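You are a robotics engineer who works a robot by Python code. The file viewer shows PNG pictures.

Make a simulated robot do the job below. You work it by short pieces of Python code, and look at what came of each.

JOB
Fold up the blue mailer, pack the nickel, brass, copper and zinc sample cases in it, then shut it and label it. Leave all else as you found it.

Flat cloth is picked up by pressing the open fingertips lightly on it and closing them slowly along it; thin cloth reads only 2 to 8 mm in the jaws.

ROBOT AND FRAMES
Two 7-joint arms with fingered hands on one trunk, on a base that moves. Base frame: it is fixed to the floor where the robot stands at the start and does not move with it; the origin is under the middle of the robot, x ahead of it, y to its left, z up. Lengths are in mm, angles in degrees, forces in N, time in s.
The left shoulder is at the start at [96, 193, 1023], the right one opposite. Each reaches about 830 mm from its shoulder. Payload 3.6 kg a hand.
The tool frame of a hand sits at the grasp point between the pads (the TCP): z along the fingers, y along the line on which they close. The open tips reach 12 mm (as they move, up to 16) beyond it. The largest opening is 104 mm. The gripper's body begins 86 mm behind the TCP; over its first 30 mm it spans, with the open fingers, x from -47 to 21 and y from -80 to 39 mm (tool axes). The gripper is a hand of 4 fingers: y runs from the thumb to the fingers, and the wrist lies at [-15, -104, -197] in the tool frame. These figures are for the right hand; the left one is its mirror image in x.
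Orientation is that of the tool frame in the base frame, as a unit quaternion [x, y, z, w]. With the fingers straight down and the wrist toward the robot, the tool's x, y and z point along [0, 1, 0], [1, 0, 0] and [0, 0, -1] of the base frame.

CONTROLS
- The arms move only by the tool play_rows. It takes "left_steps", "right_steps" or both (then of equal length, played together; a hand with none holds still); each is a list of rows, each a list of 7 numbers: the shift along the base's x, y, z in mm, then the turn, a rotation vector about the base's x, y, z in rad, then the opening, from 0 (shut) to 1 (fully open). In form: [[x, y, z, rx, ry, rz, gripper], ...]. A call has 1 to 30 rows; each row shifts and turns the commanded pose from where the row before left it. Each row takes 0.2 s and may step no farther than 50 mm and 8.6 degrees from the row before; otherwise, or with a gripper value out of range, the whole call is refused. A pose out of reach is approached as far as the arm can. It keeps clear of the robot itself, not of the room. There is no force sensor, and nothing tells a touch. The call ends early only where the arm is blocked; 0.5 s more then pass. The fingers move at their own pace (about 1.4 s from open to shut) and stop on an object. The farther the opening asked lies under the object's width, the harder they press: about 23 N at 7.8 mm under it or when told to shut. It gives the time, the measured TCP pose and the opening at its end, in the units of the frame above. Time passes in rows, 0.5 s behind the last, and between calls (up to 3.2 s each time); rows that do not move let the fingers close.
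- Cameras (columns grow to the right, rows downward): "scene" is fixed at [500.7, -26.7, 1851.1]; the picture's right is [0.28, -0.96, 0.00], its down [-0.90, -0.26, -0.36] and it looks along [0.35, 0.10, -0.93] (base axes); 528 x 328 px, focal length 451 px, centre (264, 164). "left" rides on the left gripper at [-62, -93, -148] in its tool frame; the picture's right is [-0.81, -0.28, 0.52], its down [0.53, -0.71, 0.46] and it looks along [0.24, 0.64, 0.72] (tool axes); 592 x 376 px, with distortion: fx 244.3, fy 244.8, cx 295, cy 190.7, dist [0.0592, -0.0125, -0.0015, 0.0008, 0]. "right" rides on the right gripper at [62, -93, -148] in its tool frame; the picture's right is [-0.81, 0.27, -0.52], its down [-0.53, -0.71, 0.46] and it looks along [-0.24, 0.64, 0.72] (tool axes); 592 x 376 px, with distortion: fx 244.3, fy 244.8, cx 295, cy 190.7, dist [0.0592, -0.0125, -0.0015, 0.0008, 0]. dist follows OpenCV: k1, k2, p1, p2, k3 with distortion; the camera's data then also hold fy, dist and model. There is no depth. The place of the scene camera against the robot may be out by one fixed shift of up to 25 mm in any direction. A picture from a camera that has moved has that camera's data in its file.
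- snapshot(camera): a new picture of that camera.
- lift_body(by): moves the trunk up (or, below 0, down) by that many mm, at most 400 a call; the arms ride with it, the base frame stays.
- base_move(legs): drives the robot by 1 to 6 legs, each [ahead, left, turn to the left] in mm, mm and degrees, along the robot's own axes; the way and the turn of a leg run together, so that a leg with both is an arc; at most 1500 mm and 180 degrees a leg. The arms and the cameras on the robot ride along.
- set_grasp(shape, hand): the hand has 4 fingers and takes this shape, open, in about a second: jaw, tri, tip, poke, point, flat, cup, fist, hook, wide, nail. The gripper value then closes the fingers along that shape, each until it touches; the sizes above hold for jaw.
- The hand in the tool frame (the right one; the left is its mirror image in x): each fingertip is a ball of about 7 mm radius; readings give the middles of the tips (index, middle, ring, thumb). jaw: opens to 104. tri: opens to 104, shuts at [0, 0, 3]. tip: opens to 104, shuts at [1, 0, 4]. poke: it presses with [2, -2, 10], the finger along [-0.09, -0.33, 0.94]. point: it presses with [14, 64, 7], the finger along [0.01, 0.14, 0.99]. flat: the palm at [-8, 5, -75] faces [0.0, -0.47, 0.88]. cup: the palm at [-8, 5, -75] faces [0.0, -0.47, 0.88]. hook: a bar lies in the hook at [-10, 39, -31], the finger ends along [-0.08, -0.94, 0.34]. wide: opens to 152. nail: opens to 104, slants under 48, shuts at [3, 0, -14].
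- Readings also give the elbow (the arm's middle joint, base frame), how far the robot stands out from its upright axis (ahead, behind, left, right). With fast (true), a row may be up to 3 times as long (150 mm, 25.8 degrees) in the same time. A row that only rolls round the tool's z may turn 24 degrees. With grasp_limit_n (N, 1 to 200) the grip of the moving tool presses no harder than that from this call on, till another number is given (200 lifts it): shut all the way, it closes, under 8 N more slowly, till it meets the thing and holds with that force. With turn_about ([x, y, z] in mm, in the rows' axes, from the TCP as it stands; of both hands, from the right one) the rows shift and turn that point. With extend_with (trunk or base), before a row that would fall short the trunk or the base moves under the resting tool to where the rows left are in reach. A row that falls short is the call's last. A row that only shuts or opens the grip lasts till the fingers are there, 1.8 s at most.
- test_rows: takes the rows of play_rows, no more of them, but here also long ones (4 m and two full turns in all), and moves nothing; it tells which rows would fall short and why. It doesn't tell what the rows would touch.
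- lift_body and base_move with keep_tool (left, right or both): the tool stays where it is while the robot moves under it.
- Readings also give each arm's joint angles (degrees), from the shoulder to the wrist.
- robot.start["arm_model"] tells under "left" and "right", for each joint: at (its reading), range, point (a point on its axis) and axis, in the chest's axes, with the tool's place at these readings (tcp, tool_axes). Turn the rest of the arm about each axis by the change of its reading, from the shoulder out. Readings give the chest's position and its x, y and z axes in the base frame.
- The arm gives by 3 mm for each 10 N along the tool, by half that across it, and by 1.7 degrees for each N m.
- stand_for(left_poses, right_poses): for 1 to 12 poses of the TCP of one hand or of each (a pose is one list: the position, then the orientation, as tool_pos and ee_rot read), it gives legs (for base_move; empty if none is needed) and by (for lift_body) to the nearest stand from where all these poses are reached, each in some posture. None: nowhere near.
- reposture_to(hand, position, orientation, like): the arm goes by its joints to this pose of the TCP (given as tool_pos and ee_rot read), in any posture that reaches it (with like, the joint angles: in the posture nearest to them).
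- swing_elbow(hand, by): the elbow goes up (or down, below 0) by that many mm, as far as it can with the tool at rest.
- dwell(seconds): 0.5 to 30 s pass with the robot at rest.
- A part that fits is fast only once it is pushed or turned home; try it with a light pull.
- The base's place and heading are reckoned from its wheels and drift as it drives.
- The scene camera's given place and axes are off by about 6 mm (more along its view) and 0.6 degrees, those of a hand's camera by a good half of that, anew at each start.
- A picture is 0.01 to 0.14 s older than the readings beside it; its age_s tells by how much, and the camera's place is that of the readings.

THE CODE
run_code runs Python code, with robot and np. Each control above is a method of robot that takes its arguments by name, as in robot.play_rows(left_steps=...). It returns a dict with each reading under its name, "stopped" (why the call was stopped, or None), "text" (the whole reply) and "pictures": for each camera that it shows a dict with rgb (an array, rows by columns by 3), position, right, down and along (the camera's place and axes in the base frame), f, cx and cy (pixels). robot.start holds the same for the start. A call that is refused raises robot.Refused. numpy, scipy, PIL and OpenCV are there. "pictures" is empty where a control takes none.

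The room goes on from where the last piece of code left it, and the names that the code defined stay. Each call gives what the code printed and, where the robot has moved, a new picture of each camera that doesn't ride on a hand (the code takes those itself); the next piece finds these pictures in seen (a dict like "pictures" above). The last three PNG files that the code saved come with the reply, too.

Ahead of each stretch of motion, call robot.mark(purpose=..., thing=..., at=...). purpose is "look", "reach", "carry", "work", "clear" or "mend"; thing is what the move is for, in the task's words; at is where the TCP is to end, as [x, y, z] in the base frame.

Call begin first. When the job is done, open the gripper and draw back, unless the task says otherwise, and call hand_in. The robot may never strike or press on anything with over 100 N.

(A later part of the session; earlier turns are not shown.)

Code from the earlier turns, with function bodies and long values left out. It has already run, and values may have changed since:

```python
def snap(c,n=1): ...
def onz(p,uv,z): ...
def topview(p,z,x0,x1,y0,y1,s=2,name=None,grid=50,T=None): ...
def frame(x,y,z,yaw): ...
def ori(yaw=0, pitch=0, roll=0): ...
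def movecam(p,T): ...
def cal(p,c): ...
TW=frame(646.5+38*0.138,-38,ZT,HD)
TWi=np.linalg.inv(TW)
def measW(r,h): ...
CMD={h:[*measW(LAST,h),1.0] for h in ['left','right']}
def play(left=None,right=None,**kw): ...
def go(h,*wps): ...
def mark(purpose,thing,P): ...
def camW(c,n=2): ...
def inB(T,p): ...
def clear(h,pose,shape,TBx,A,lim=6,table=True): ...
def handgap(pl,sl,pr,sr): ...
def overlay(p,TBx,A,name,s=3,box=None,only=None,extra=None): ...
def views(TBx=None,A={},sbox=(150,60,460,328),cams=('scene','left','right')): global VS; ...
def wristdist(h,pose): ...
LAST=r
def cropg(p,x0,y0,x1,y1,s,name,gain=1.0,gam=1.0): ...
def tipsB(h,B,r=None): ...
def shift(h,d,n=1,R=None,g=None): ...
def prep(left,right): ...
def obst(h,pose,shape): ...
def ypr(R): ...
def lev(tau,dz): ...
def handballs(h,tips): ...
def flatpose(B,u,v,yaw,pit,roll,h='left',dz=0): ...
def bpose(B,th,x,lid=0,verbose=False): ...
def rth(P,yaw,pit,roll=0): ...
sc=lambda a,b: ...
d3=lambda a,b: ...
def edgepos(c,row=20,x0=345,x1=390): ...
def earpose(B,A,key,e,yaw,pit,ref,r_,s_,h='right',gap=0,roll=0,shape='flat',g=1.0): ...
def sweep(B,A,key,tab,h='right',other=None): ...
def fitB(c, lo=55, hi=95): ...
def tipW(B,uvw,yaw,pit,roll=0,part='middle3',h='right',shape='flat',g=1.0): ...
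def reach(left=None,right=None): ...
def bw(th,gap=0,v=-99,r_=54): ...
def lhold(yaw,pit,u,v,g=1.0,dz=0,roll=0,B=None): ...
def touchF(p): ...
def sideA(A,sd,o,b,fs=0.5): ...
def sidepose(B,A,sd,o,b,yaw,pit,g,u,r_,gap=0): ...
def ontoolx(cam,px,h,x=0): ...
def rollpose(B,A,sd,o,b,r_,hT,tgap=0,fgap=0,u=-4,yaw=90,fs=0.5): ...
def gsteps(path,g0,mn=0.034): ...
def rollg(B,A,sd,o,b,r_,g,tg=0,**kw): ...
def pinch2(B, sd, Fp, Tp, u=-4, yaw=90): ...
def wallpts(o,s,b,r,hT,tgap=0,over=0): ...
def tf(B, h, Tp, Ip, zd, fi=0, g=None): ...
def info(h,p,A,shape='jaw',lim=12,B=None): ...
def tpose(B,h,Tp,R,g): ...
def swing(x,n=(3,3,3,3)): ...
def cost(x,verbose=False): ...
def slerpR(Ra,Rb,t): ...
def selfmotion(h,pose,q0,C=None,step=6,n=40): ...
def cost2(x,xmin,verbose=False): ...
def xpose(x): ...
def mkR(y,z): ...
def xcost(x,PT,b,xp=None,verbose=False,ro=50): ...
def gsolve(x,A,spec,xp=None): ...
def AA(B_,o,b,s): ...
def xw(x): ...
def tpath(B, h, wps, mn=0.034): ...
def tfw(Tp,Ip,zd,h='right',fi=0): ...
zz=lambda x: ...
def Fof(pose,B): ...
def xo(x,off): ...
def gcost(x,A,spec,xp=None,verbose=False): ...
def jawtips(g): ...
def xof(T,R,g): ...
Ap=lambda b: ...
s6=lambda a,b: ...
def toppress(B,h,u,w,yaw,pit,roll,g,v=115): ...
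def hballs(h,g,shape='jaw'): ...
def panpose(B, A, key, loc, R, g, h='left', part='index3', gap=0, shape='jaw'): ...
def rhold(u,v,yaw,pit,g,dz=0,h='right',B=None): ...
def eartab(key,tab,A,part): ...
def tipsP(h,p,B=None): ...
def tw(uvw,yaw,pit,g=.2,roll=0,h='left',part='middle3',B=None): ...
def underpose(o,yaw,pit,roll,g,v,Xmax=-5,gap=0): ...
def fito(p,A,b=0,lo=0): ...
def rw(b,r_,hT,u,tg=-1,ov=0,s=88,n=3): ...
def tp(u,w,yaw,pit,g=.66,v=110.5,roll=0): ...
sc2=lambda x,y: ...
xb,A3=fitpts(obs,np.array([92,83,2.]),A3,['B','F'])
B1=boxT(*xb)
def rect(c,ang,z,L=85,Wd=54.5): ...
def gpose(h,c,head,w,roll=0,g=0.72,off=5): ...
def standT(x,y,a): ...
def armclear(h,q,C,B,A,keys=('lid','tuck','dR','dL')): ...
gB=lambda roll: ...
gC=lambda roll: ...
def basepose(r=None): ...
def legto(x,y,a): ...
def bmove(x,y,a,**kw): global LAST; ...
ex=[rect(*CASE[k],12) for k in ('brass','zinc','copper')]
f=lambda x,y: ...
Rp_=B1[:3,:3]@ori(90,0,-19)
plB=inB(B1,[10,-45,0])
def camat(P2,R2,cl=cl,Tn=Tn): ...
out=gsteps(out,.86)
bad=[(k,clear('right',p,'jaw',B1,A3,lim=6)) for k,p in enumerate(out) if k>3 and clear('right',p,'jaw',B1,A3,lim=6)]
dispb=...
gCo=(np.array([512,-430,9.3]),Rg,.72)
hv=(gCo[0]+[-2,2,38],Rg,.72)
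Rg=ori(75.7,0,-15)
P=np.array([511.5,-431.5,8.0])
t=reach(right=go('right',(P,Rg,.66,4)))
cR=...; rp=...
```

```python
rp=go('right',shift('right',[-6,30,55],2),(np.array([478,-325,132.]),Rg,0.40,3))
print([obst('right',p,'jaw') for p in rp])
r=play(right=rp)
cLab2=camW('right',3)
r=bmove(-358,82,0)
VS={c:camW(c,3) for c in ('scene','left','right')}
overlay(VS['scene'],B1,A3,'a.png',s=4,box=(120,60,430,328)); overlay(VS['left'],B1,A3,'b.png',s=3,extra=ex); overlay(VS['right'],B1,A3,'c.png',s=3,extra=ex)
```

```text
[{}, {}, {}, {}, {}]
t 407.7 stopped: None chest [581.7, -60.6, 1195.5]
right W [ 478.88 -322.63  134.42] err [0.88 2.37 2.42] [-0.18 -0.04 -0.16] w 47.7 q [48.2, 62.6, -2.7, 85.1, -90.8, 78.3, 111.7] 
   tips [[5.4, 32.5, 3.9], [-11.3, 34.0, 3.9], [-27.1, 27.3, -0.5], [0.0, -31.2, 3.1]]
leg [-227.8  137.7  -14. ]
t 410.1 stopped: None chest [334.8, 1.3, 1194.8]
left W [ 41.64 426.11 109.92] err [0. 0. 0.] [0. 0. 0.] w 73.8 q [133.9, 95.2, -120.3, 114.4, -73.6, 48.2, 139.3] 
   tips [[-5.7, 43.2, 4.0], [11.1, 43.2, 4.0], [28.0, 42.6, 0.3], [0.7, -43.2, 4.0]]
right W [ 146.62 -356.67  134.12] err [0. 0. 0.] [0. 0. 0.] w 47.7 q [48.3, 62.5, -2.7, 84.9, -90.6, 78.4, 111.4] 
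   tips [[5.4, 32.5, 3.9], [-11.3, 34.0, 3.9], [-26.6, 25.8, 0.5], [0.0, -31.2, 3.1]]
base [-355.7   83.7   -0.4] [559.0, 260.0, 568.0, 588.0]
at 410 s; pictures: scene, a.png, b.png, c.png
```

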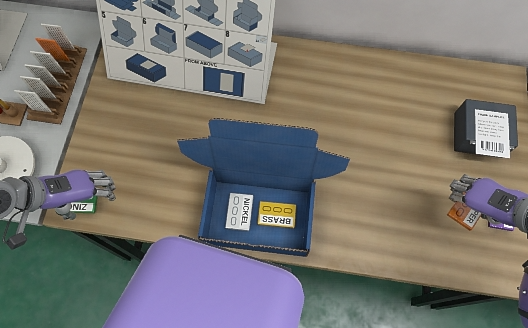

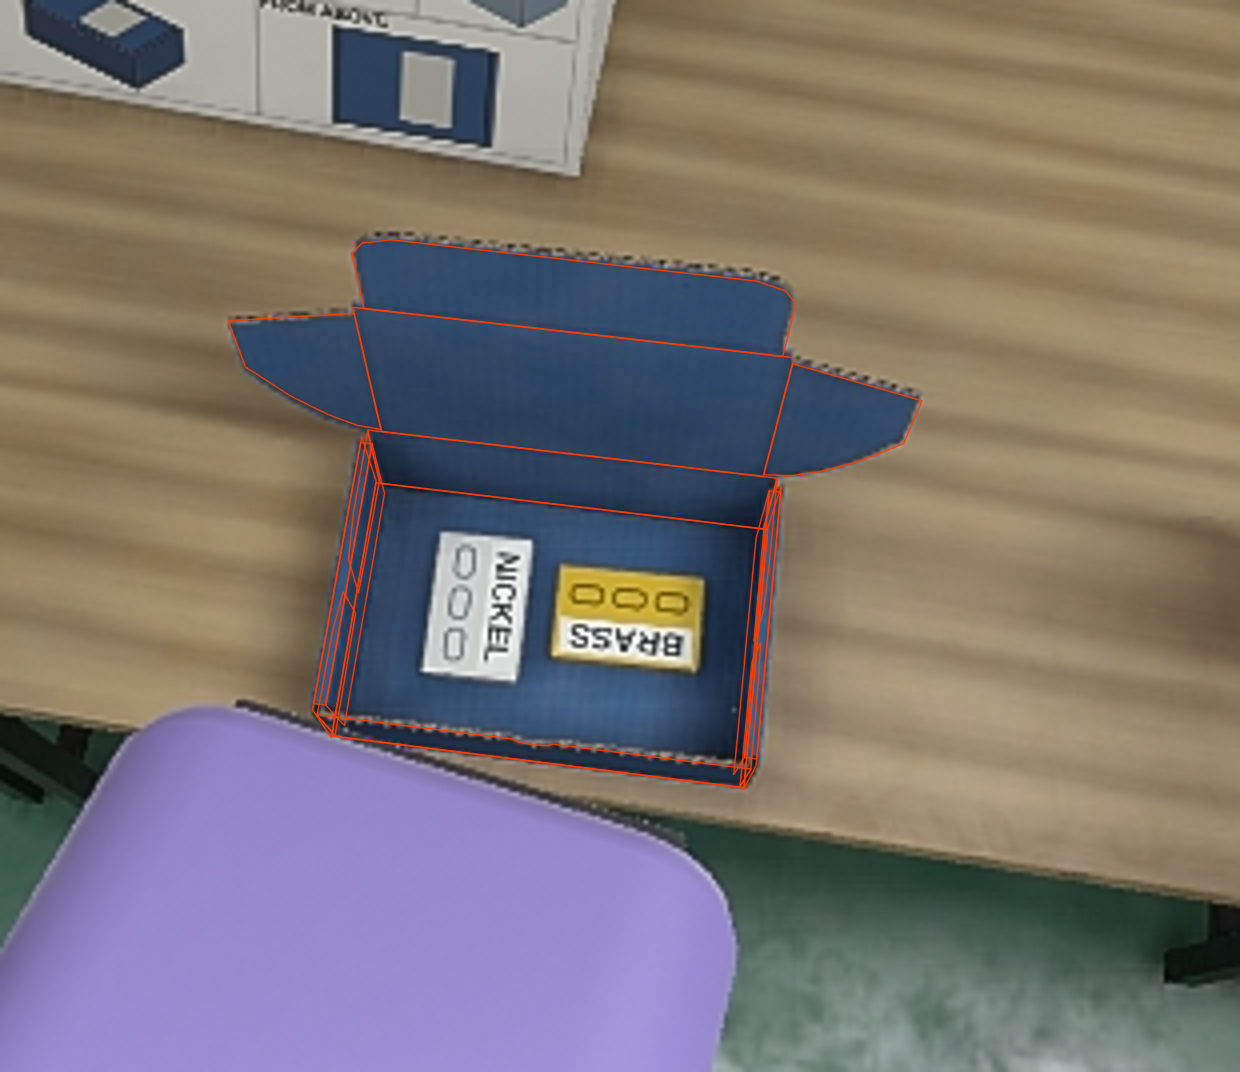

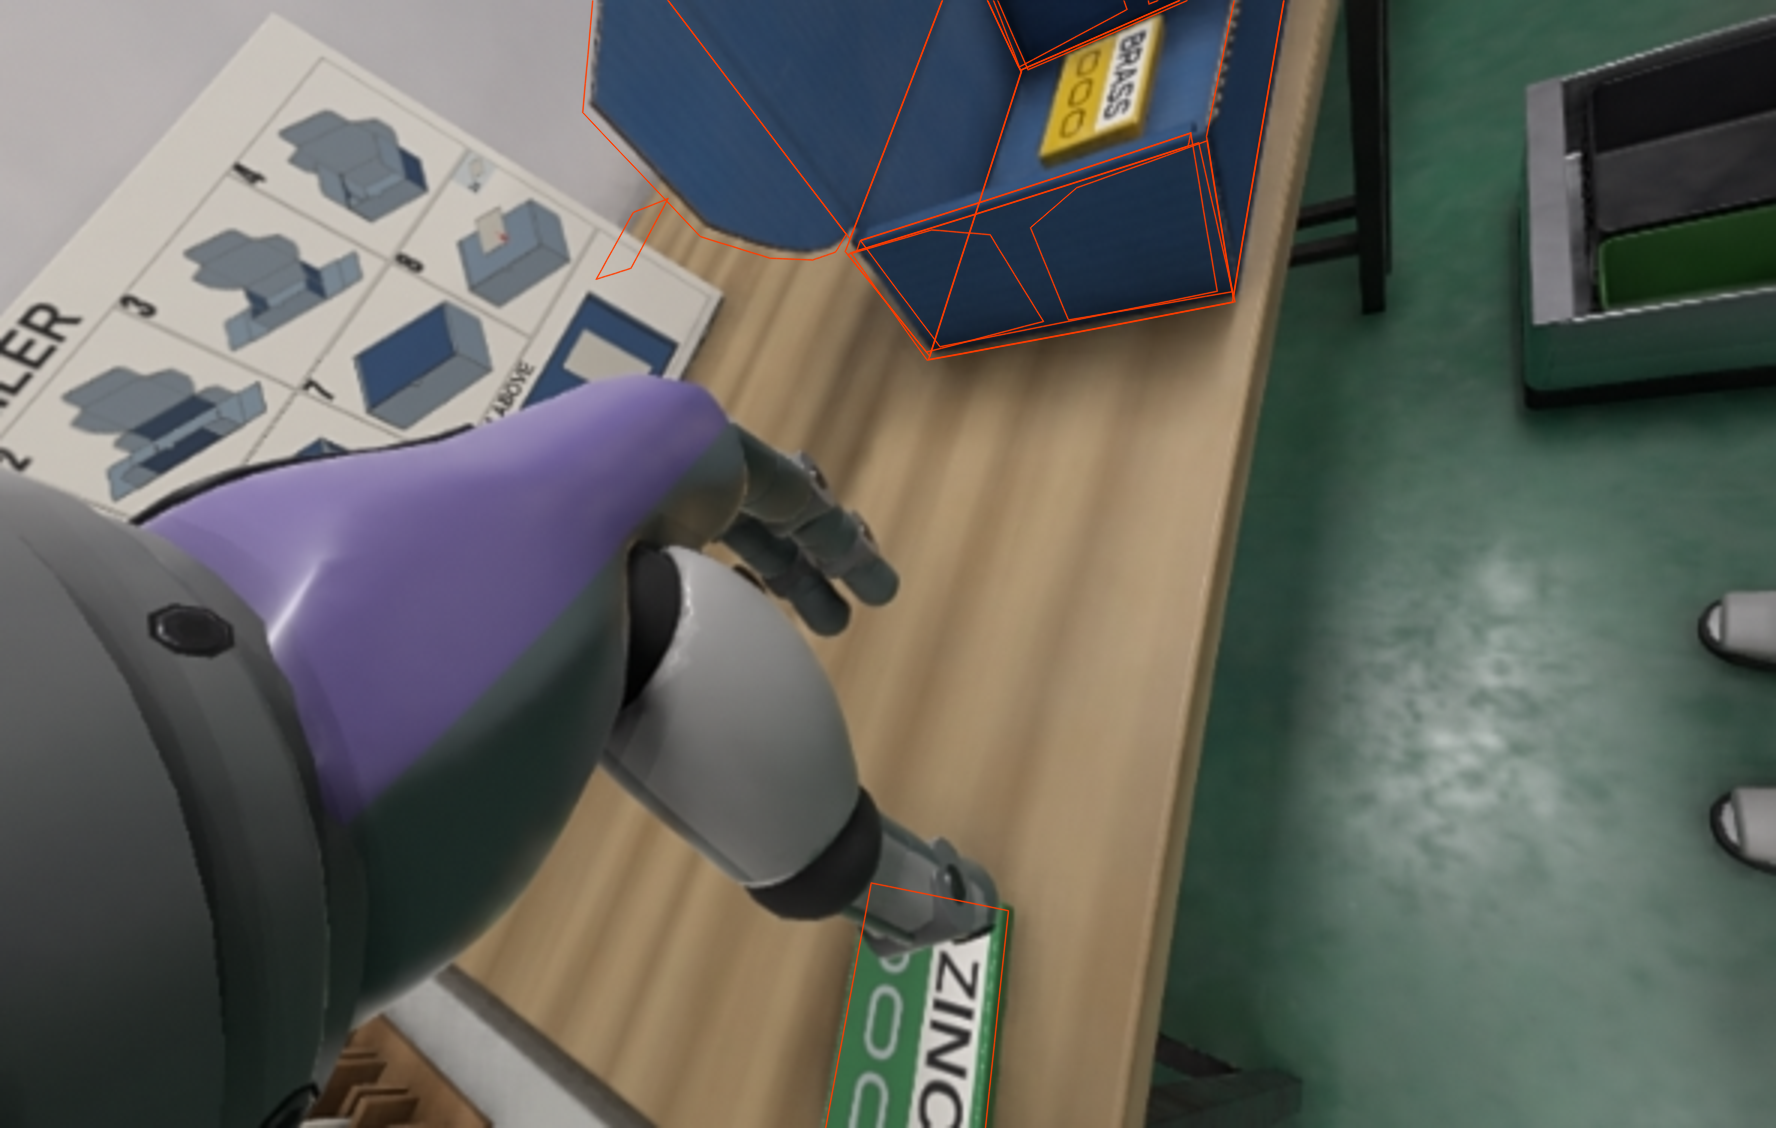

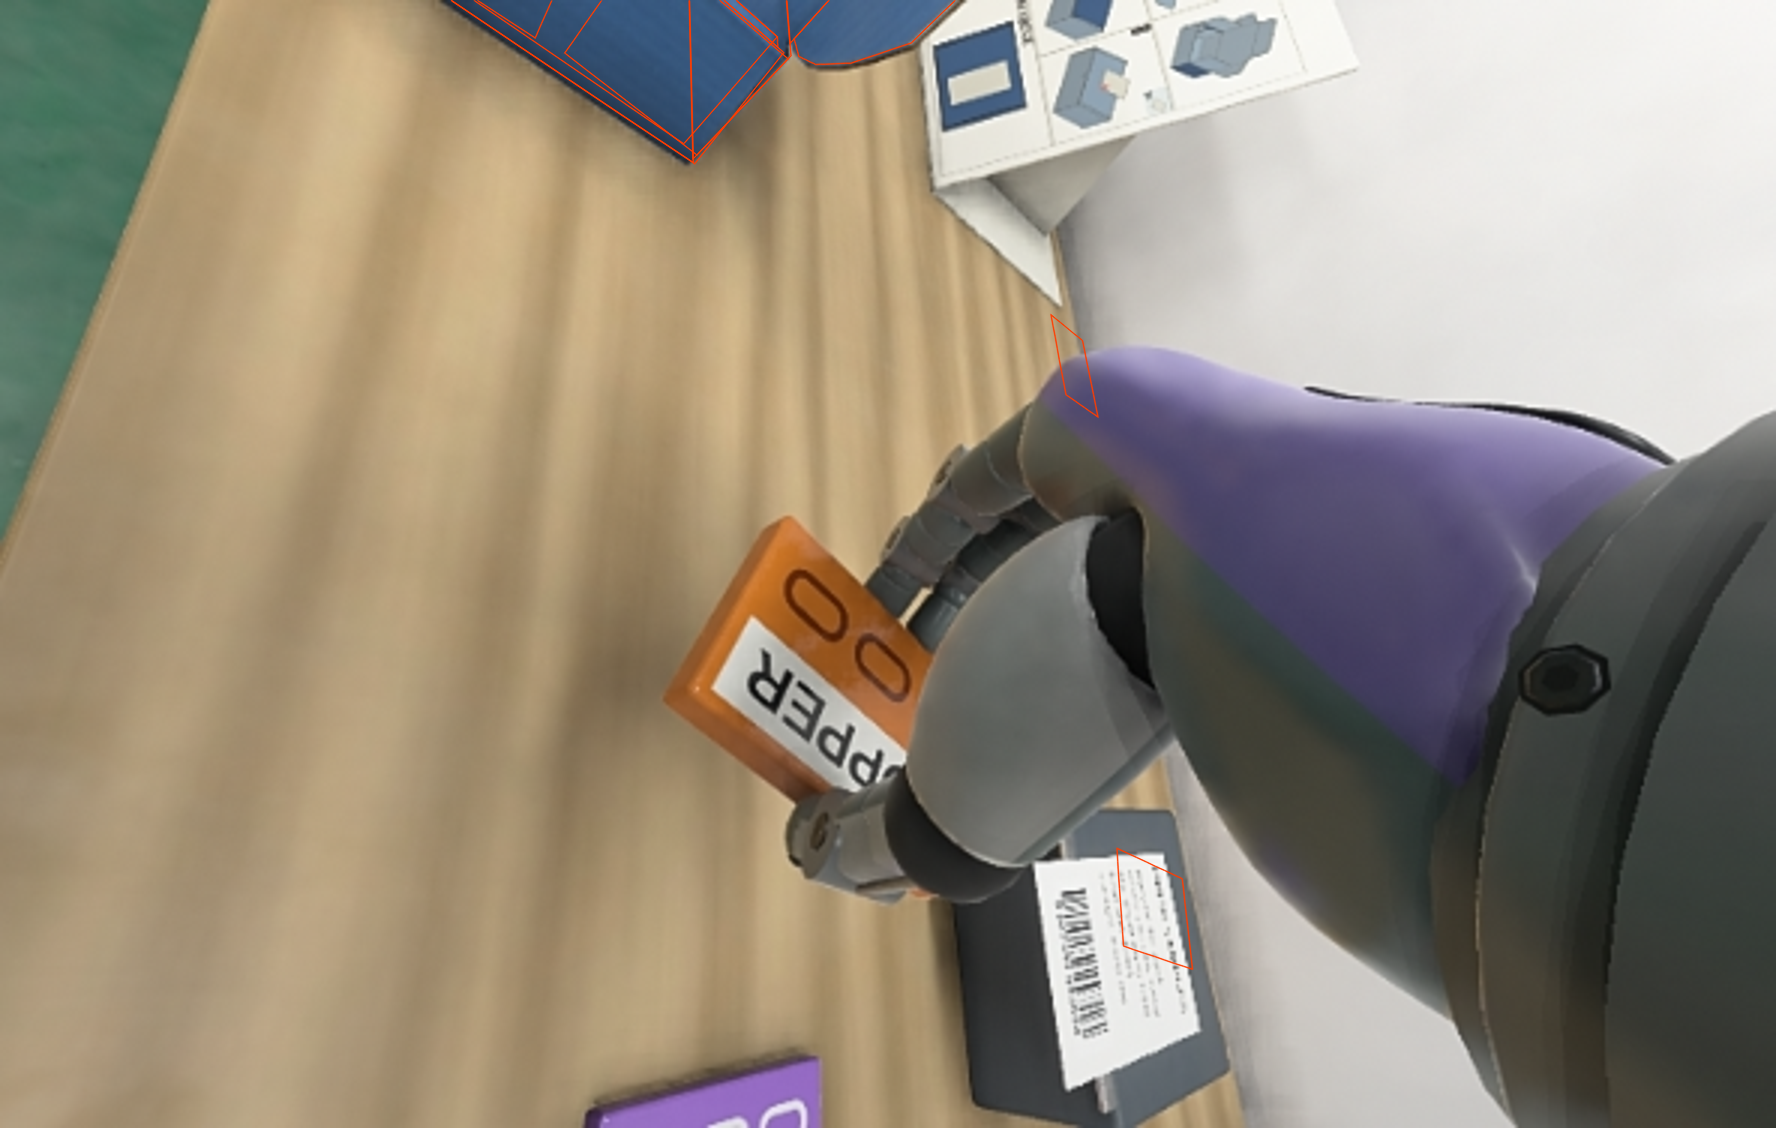

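```python
TWi0=TWi.copy(); TW0=TW.copy()
def camW(c,n=2): return movecam(cal(snap(c,n),c),TWi0 if c=='scene' else TWi)
def redrift(dx,dy,da=0,c=(95,82)):
    # things were seen by the hand cameras (dx,dy,da) away from where they are: move the robot's frame back by that
    global TW,TWi
    D=frame(c[0],c[1],0,0)@frame(-dx,-dy,0,-da)@frame(-c[0],-c[1],0,0); TWi=D@TWi; TW=np.linalg.inv(TWi)
    for h in CMD: CMD[h]=[inB(D,CMD[h][0]),D[:3,:3]@CMD[h][1],CMD[h][2]]
    return D
D=redrift(0.5,-2.5); cLab3=movecam(VS['right'],D)
S_=VS['scene']; sc4=lambda x,y:(120+x/4,60+y/4)
print([inB(np.linalg.inv(B1),p).round(1).tolist() for p in onz(S_,[sc4(441,532),sc4(533,541),sc4(517,682),sc4(422,672),sc4(560,564),sc4(706,578),sc4(698,672),sc4(551,658)],14)])
Rc_=B1[:3,:3]@ori(90,0,-15); plC=inB(B1,[5,-40,0]); plC[2]=28.0
rp=go('right',(np.array([112,-200,128.]),ori(78,0,-15),.4,4),(np.array([98,-50,122.]),ori(89,0,-15),.4,4),(plC+[-3,-4,78],Rc_,.4,3),(plC+[0,0,20],Rc_,.4,3))
gZ=gpose('left',(64.7,507),7.5,9.3); hz=(gZ[0]+[-3,-2,36],gZ[1],.72)
lp=go('left',(np.array([52,480,90.]),ori(-12,0),.72,6),(*hz,4))
print([(k,clear('right',(p[0],p[1],.5),'jaw',B1,A3,lim=14)) for k,p in enumerate(rp) if clear('right',(p[0],p[1],.5),'jaw',B1,A3,lim=14)])
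t=reach(left=lp+[gZ],right=rp+[(plC,Rc_,.4)]); print(t)
ok=all(min([v[0] for v in clear('right',(p[0],p[1],.5),'jaw',B1,A3,lim=9).values()]+[9])>5 for p in rp)
if t.startswith('every') and ok:
    mark('carry','copper sample case',plC)
    r=play(left=lp,right=rp)
    cR=camW('right',2); overlay(cR,B1,A3,'a.png',s=3,only=['base','F','B','oL','oR'],extra=[rect(inB(B1,[5,44,0])[:2],1.75,14),rect(inB(B1,[8,-42,0])[:2],91.75,14)])
    cL=camW('left',2); overlay(cL,None,{},'b.png',s=3,box=(140,120,460,376),extra=ex)
```

```text
[[46.8, 73.1, 15.3], [48.1, 18.4, 15.3], [-36.5, 16.3, 15.3], [-37.6, 71.2, 15.3], [36.1, 0.8, 15.3], [38.3, -85.0, 15.3], [-17.8, -86.0, 15.3], [-20.2, -1.2, 15.3]]
[]
every row is in reach
t 416.9 stopped: None chest [332.3, 1.7, 1195.2]
left W [ 63.68 499.09  45.02] err [ 1.33 -0.96 -0.28] [-0.08  0.08 -0.14] w 76.2 q [-12.6, 127.7, -19.7, 117.1, -14.7, -22.8, 145.8] 
   tips [[-6.4, 43.8, 4.1], [10.7, 43.9, 4.4], [27.9, 44.8, -0.6], [0.2, -45.5, 3.1]]
right W [100.98  41.1   47.42] err [-0.27 -1.52 -0.58] [-0.1  -0.1  -0.13] w 47.5 q [56.8, 30.6, -39.0, 110.6, -118.6, 75.5, 131.6] 
   tips [[5.4, 32.5, 3.9], [-11.3, 32.1, 3.4], [-26.6, 25.8, 0.5], [0.0, -31.2, 3.1]]
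at 417 s; pictures: scene, a.png, b.png
```

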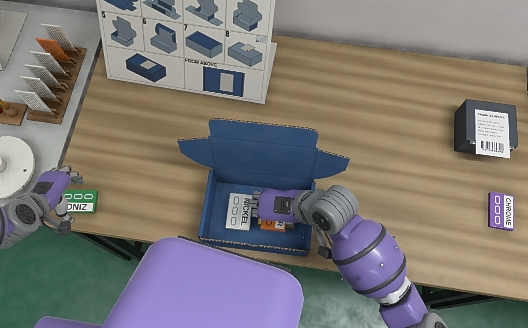

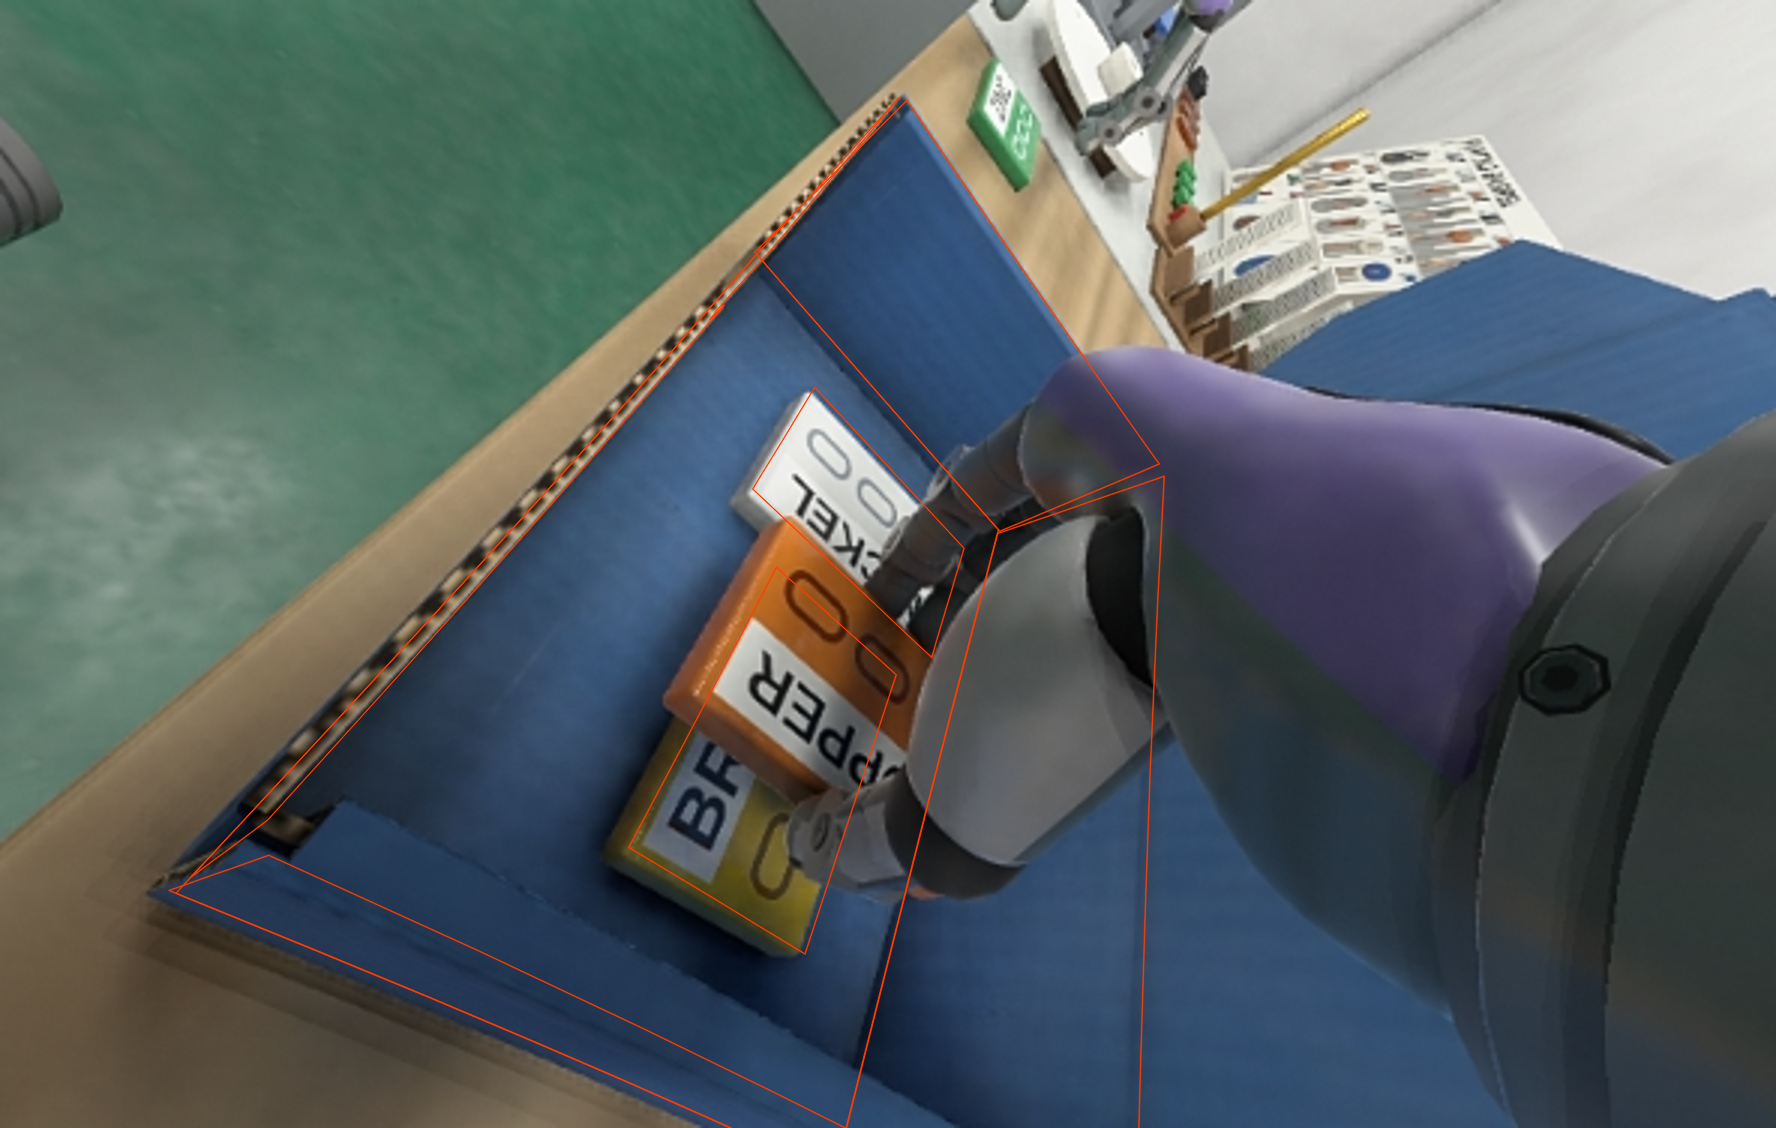

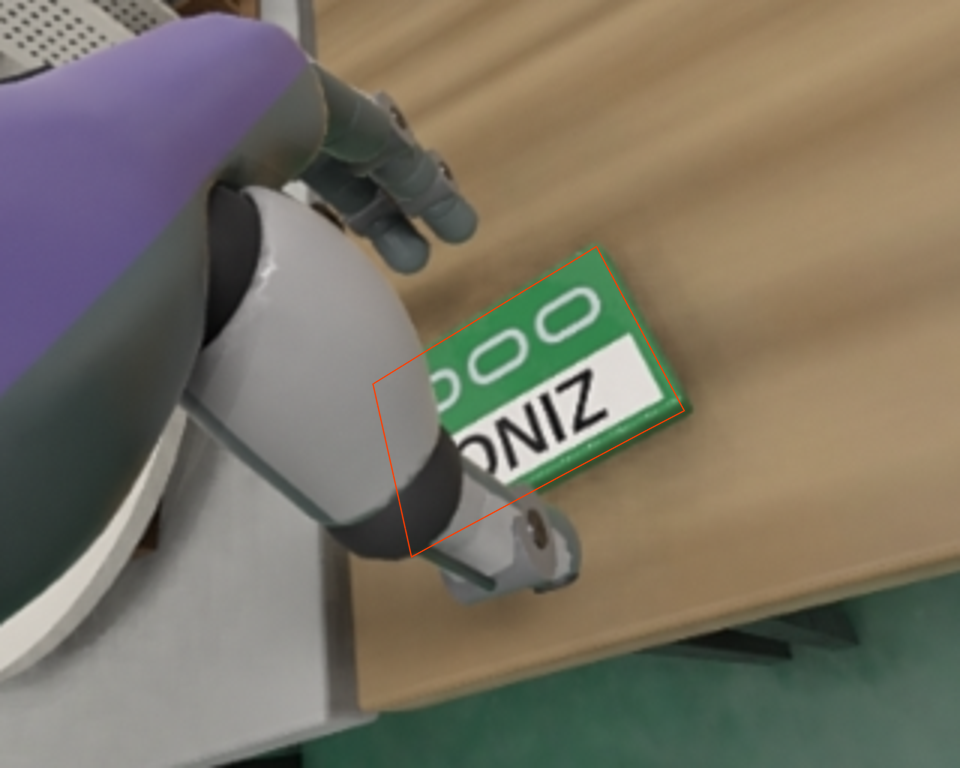

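```python
plC=inB(B1,[7,-39.5,0]); plC[2]=27.3
Pz=gZ[0]+[1.3,1.0,0.5]
rp=go('right',(plC,Rc_,.4,4))+[(plC,Rc_,.62)]
lp=go('left',(Pz,gZ[1],.72,4)); lp[-1]=(Pz,gZ[1],.66); lp+=[(Pz,gZ[1],.40)]
r=play(left=lp,right=rp); print(tipsB('left',np.eye(4)).round(1)); gZ_meas=measW(LAST,'left')
cR=camW('right',2); cropg(cR,130,100,450,376,3,'a.png'); cL=camW('left',2); cropg(cL,140,120,460,376,3,'b.png')
```

```text
t 419.6 stopped: None chest [332.2, 1.7, 1195.2]
left W [ 67.93 504.26  10.52] err [1.27 1.21 0.72] [-0.08  0.08 -0.14] w 45.5 q [-21.4, 123.6, -13.1, 112.2, -15.3, -23.8, 143.7] 
   tips [[-5.8, 31.0, 3.8], [11.4, 31.7, 3.7], [28.7, 29.9, -0.1], [-1.4, -32.5, 3.1]]
right W [104.27  42.97  26.12] err [ 1.03 -0.21 -1.18] [-0.1  -0.1  -0.13] w 65.6 q [55.4, 30.0, -39.8, 107.9, -119.6, 73.0, 129.1] 
   tips [[6.1, 38.5, 4.0], [-11.3, 38.9, 3.4], [-27.6, 38.9, 0.5], [0.2, -40.0, 2.9]]
[[ 99.4 502.5   6.7]
 [ 97.9 519.6   6.8]
 [ 93.9 536.5  10.5]
 [ 35.9 498.7   7.5]]
at 420 s; pictures: scene, a.png, b.png
```

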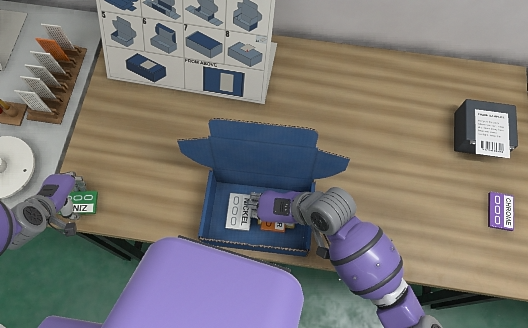

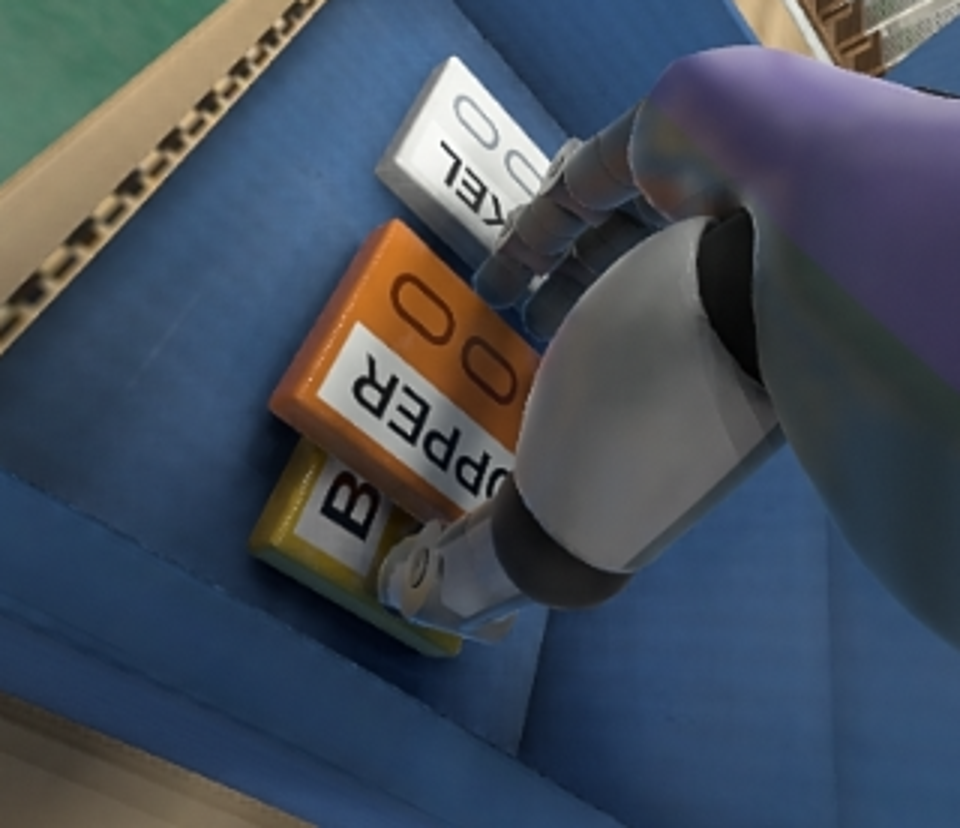

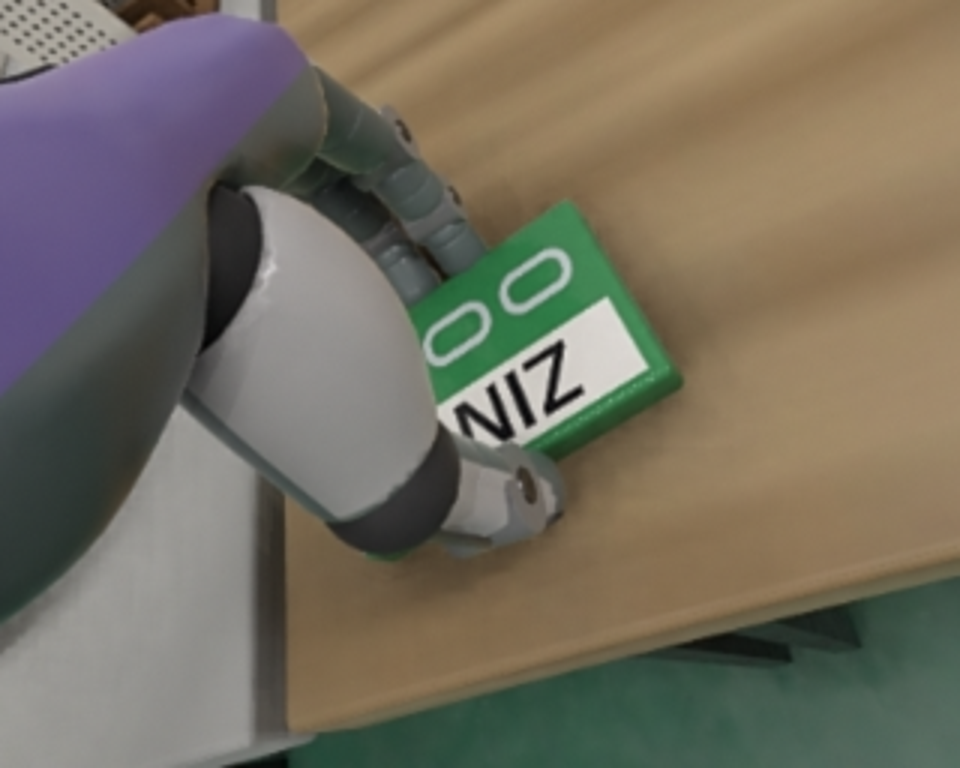

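```python
A3.update(B=85.0,lid=0.7)
hovR=tp(-18,93,86,4,.34,v=-115.5)
rp=gsteps(go('right',(plC+[-3,-1,40],Rc_,.62,3),(plC+[-12,-25,84],B1[:3,:3]@ori(89,0,-10),.55,3),(*tp(-17,104,87,3,.38,v=-104),3),(*hovR,3)),.62); rp[-1]=hovR
Rb=B1[:3,:3]@ori(-90,0); plZ=inB(B1,[0,42.5,0]); plZ[2]=26.8
lp=go('left',shift('left',[0,-4,40],3),(np.array([70,420,108.]),ori(-35,0),.4,6),(np.array([86,270,118.]),ori(-76,0),.4,5),(plZ+[-2,8,84],Rb,.4,4),(plZ+[0,0,20],Rb,.4,4))
print([(k,clear('right',p,'jaw',B1,A3,lim=8)) for k,p in enumerate(rp) if clear('right',p,'jaw',B1,A3,lim=8)])
print([(k,clear('left',(p[0],p[1],.5),'jaw',B1,A3,lim=12)) for k,p in enumerate(lp) if clear('left',(p[0],p[1],.5),'jaw',B1,A3,lim=12)])
print(min(handgap(a,'jaw',rp[min(k,len(rp)-1)],'jaw')[0] for k,a in enumerate(lp)))
ps,rows,n=prep(lp+[(plZ,Rb,.4)],rp); print(n); print(robot.test_rows(left_steps=rows['left'][:30],right_steps=rows['right'][:30])['text'][:900])
print(inB(TWi,LAST['left_elbow']).round(0))
```

```text
[(11, {'sR': (6.9, 'middle3', 'out')})]
[(0, {'table': (11.9, 'middle3')})]
72.0
27
every row is in reach
left fingertips at the last pose, as now bent (base frame): [[728.0, 65.0, 826.0], [744.0, 68.0, 826.0], [761.0, 72.0, 830.0], [722.0, 129.0, 827.0]]
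right fingertips at the last pose, as now bent (base frame): [[719.0, -50.0, 896.0], [736.0, -48.0, 896.0], [752.0, -47.0, 900.0], [732.0, -128.0, 891.0]]
[-147.  542.  474.]
at 420 s; pictures: scene
```

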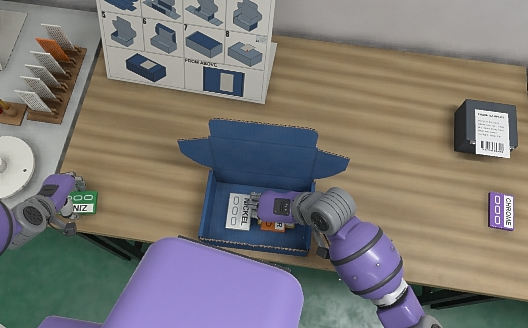

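```python
import inspect
print(reach(left=lp,right=rp))
mark('carry','zinc sample case',plZ)
r=play(left=lp,right=rp)
views(B1,A3,sbox=(120,60,430,328))
```

```text
every row is in reach
t 425.4 stopped: None chest [332.7, 1.5, 1196.6]
left W [ 93.76 125.68  46.72] err [ 0.03  0.75 -0.08] [0.01 0.11 0.15] w 46.8 q [-53.7, 146.7, 49.1, 101.8, -51.9, 23.2, 127.3] 
   tips [[-5.8, 31.0, 3.8], [11.4, 31.7, 3.7], [27.4, 28.7, -0.5], [-1.0, -33.7, 2.6]]
right W [ 69.62 -58.25  94.42] err [ 0.95 -0.04  0.44] [-0.43  0.19 -0.09] w 35.8 q [54.8, 42.4, -25.2, 110.0, -95.0, 86.5, 132.5] 
   tips [[6.3, 24.1, 4.3], [-10.8, 24.9, 4.4], [-26.7, 24.8, 0.3], [0.1, -26.8, 2.7]]
at 425 s; pictures: scene, a.png, b.png, c.png
```

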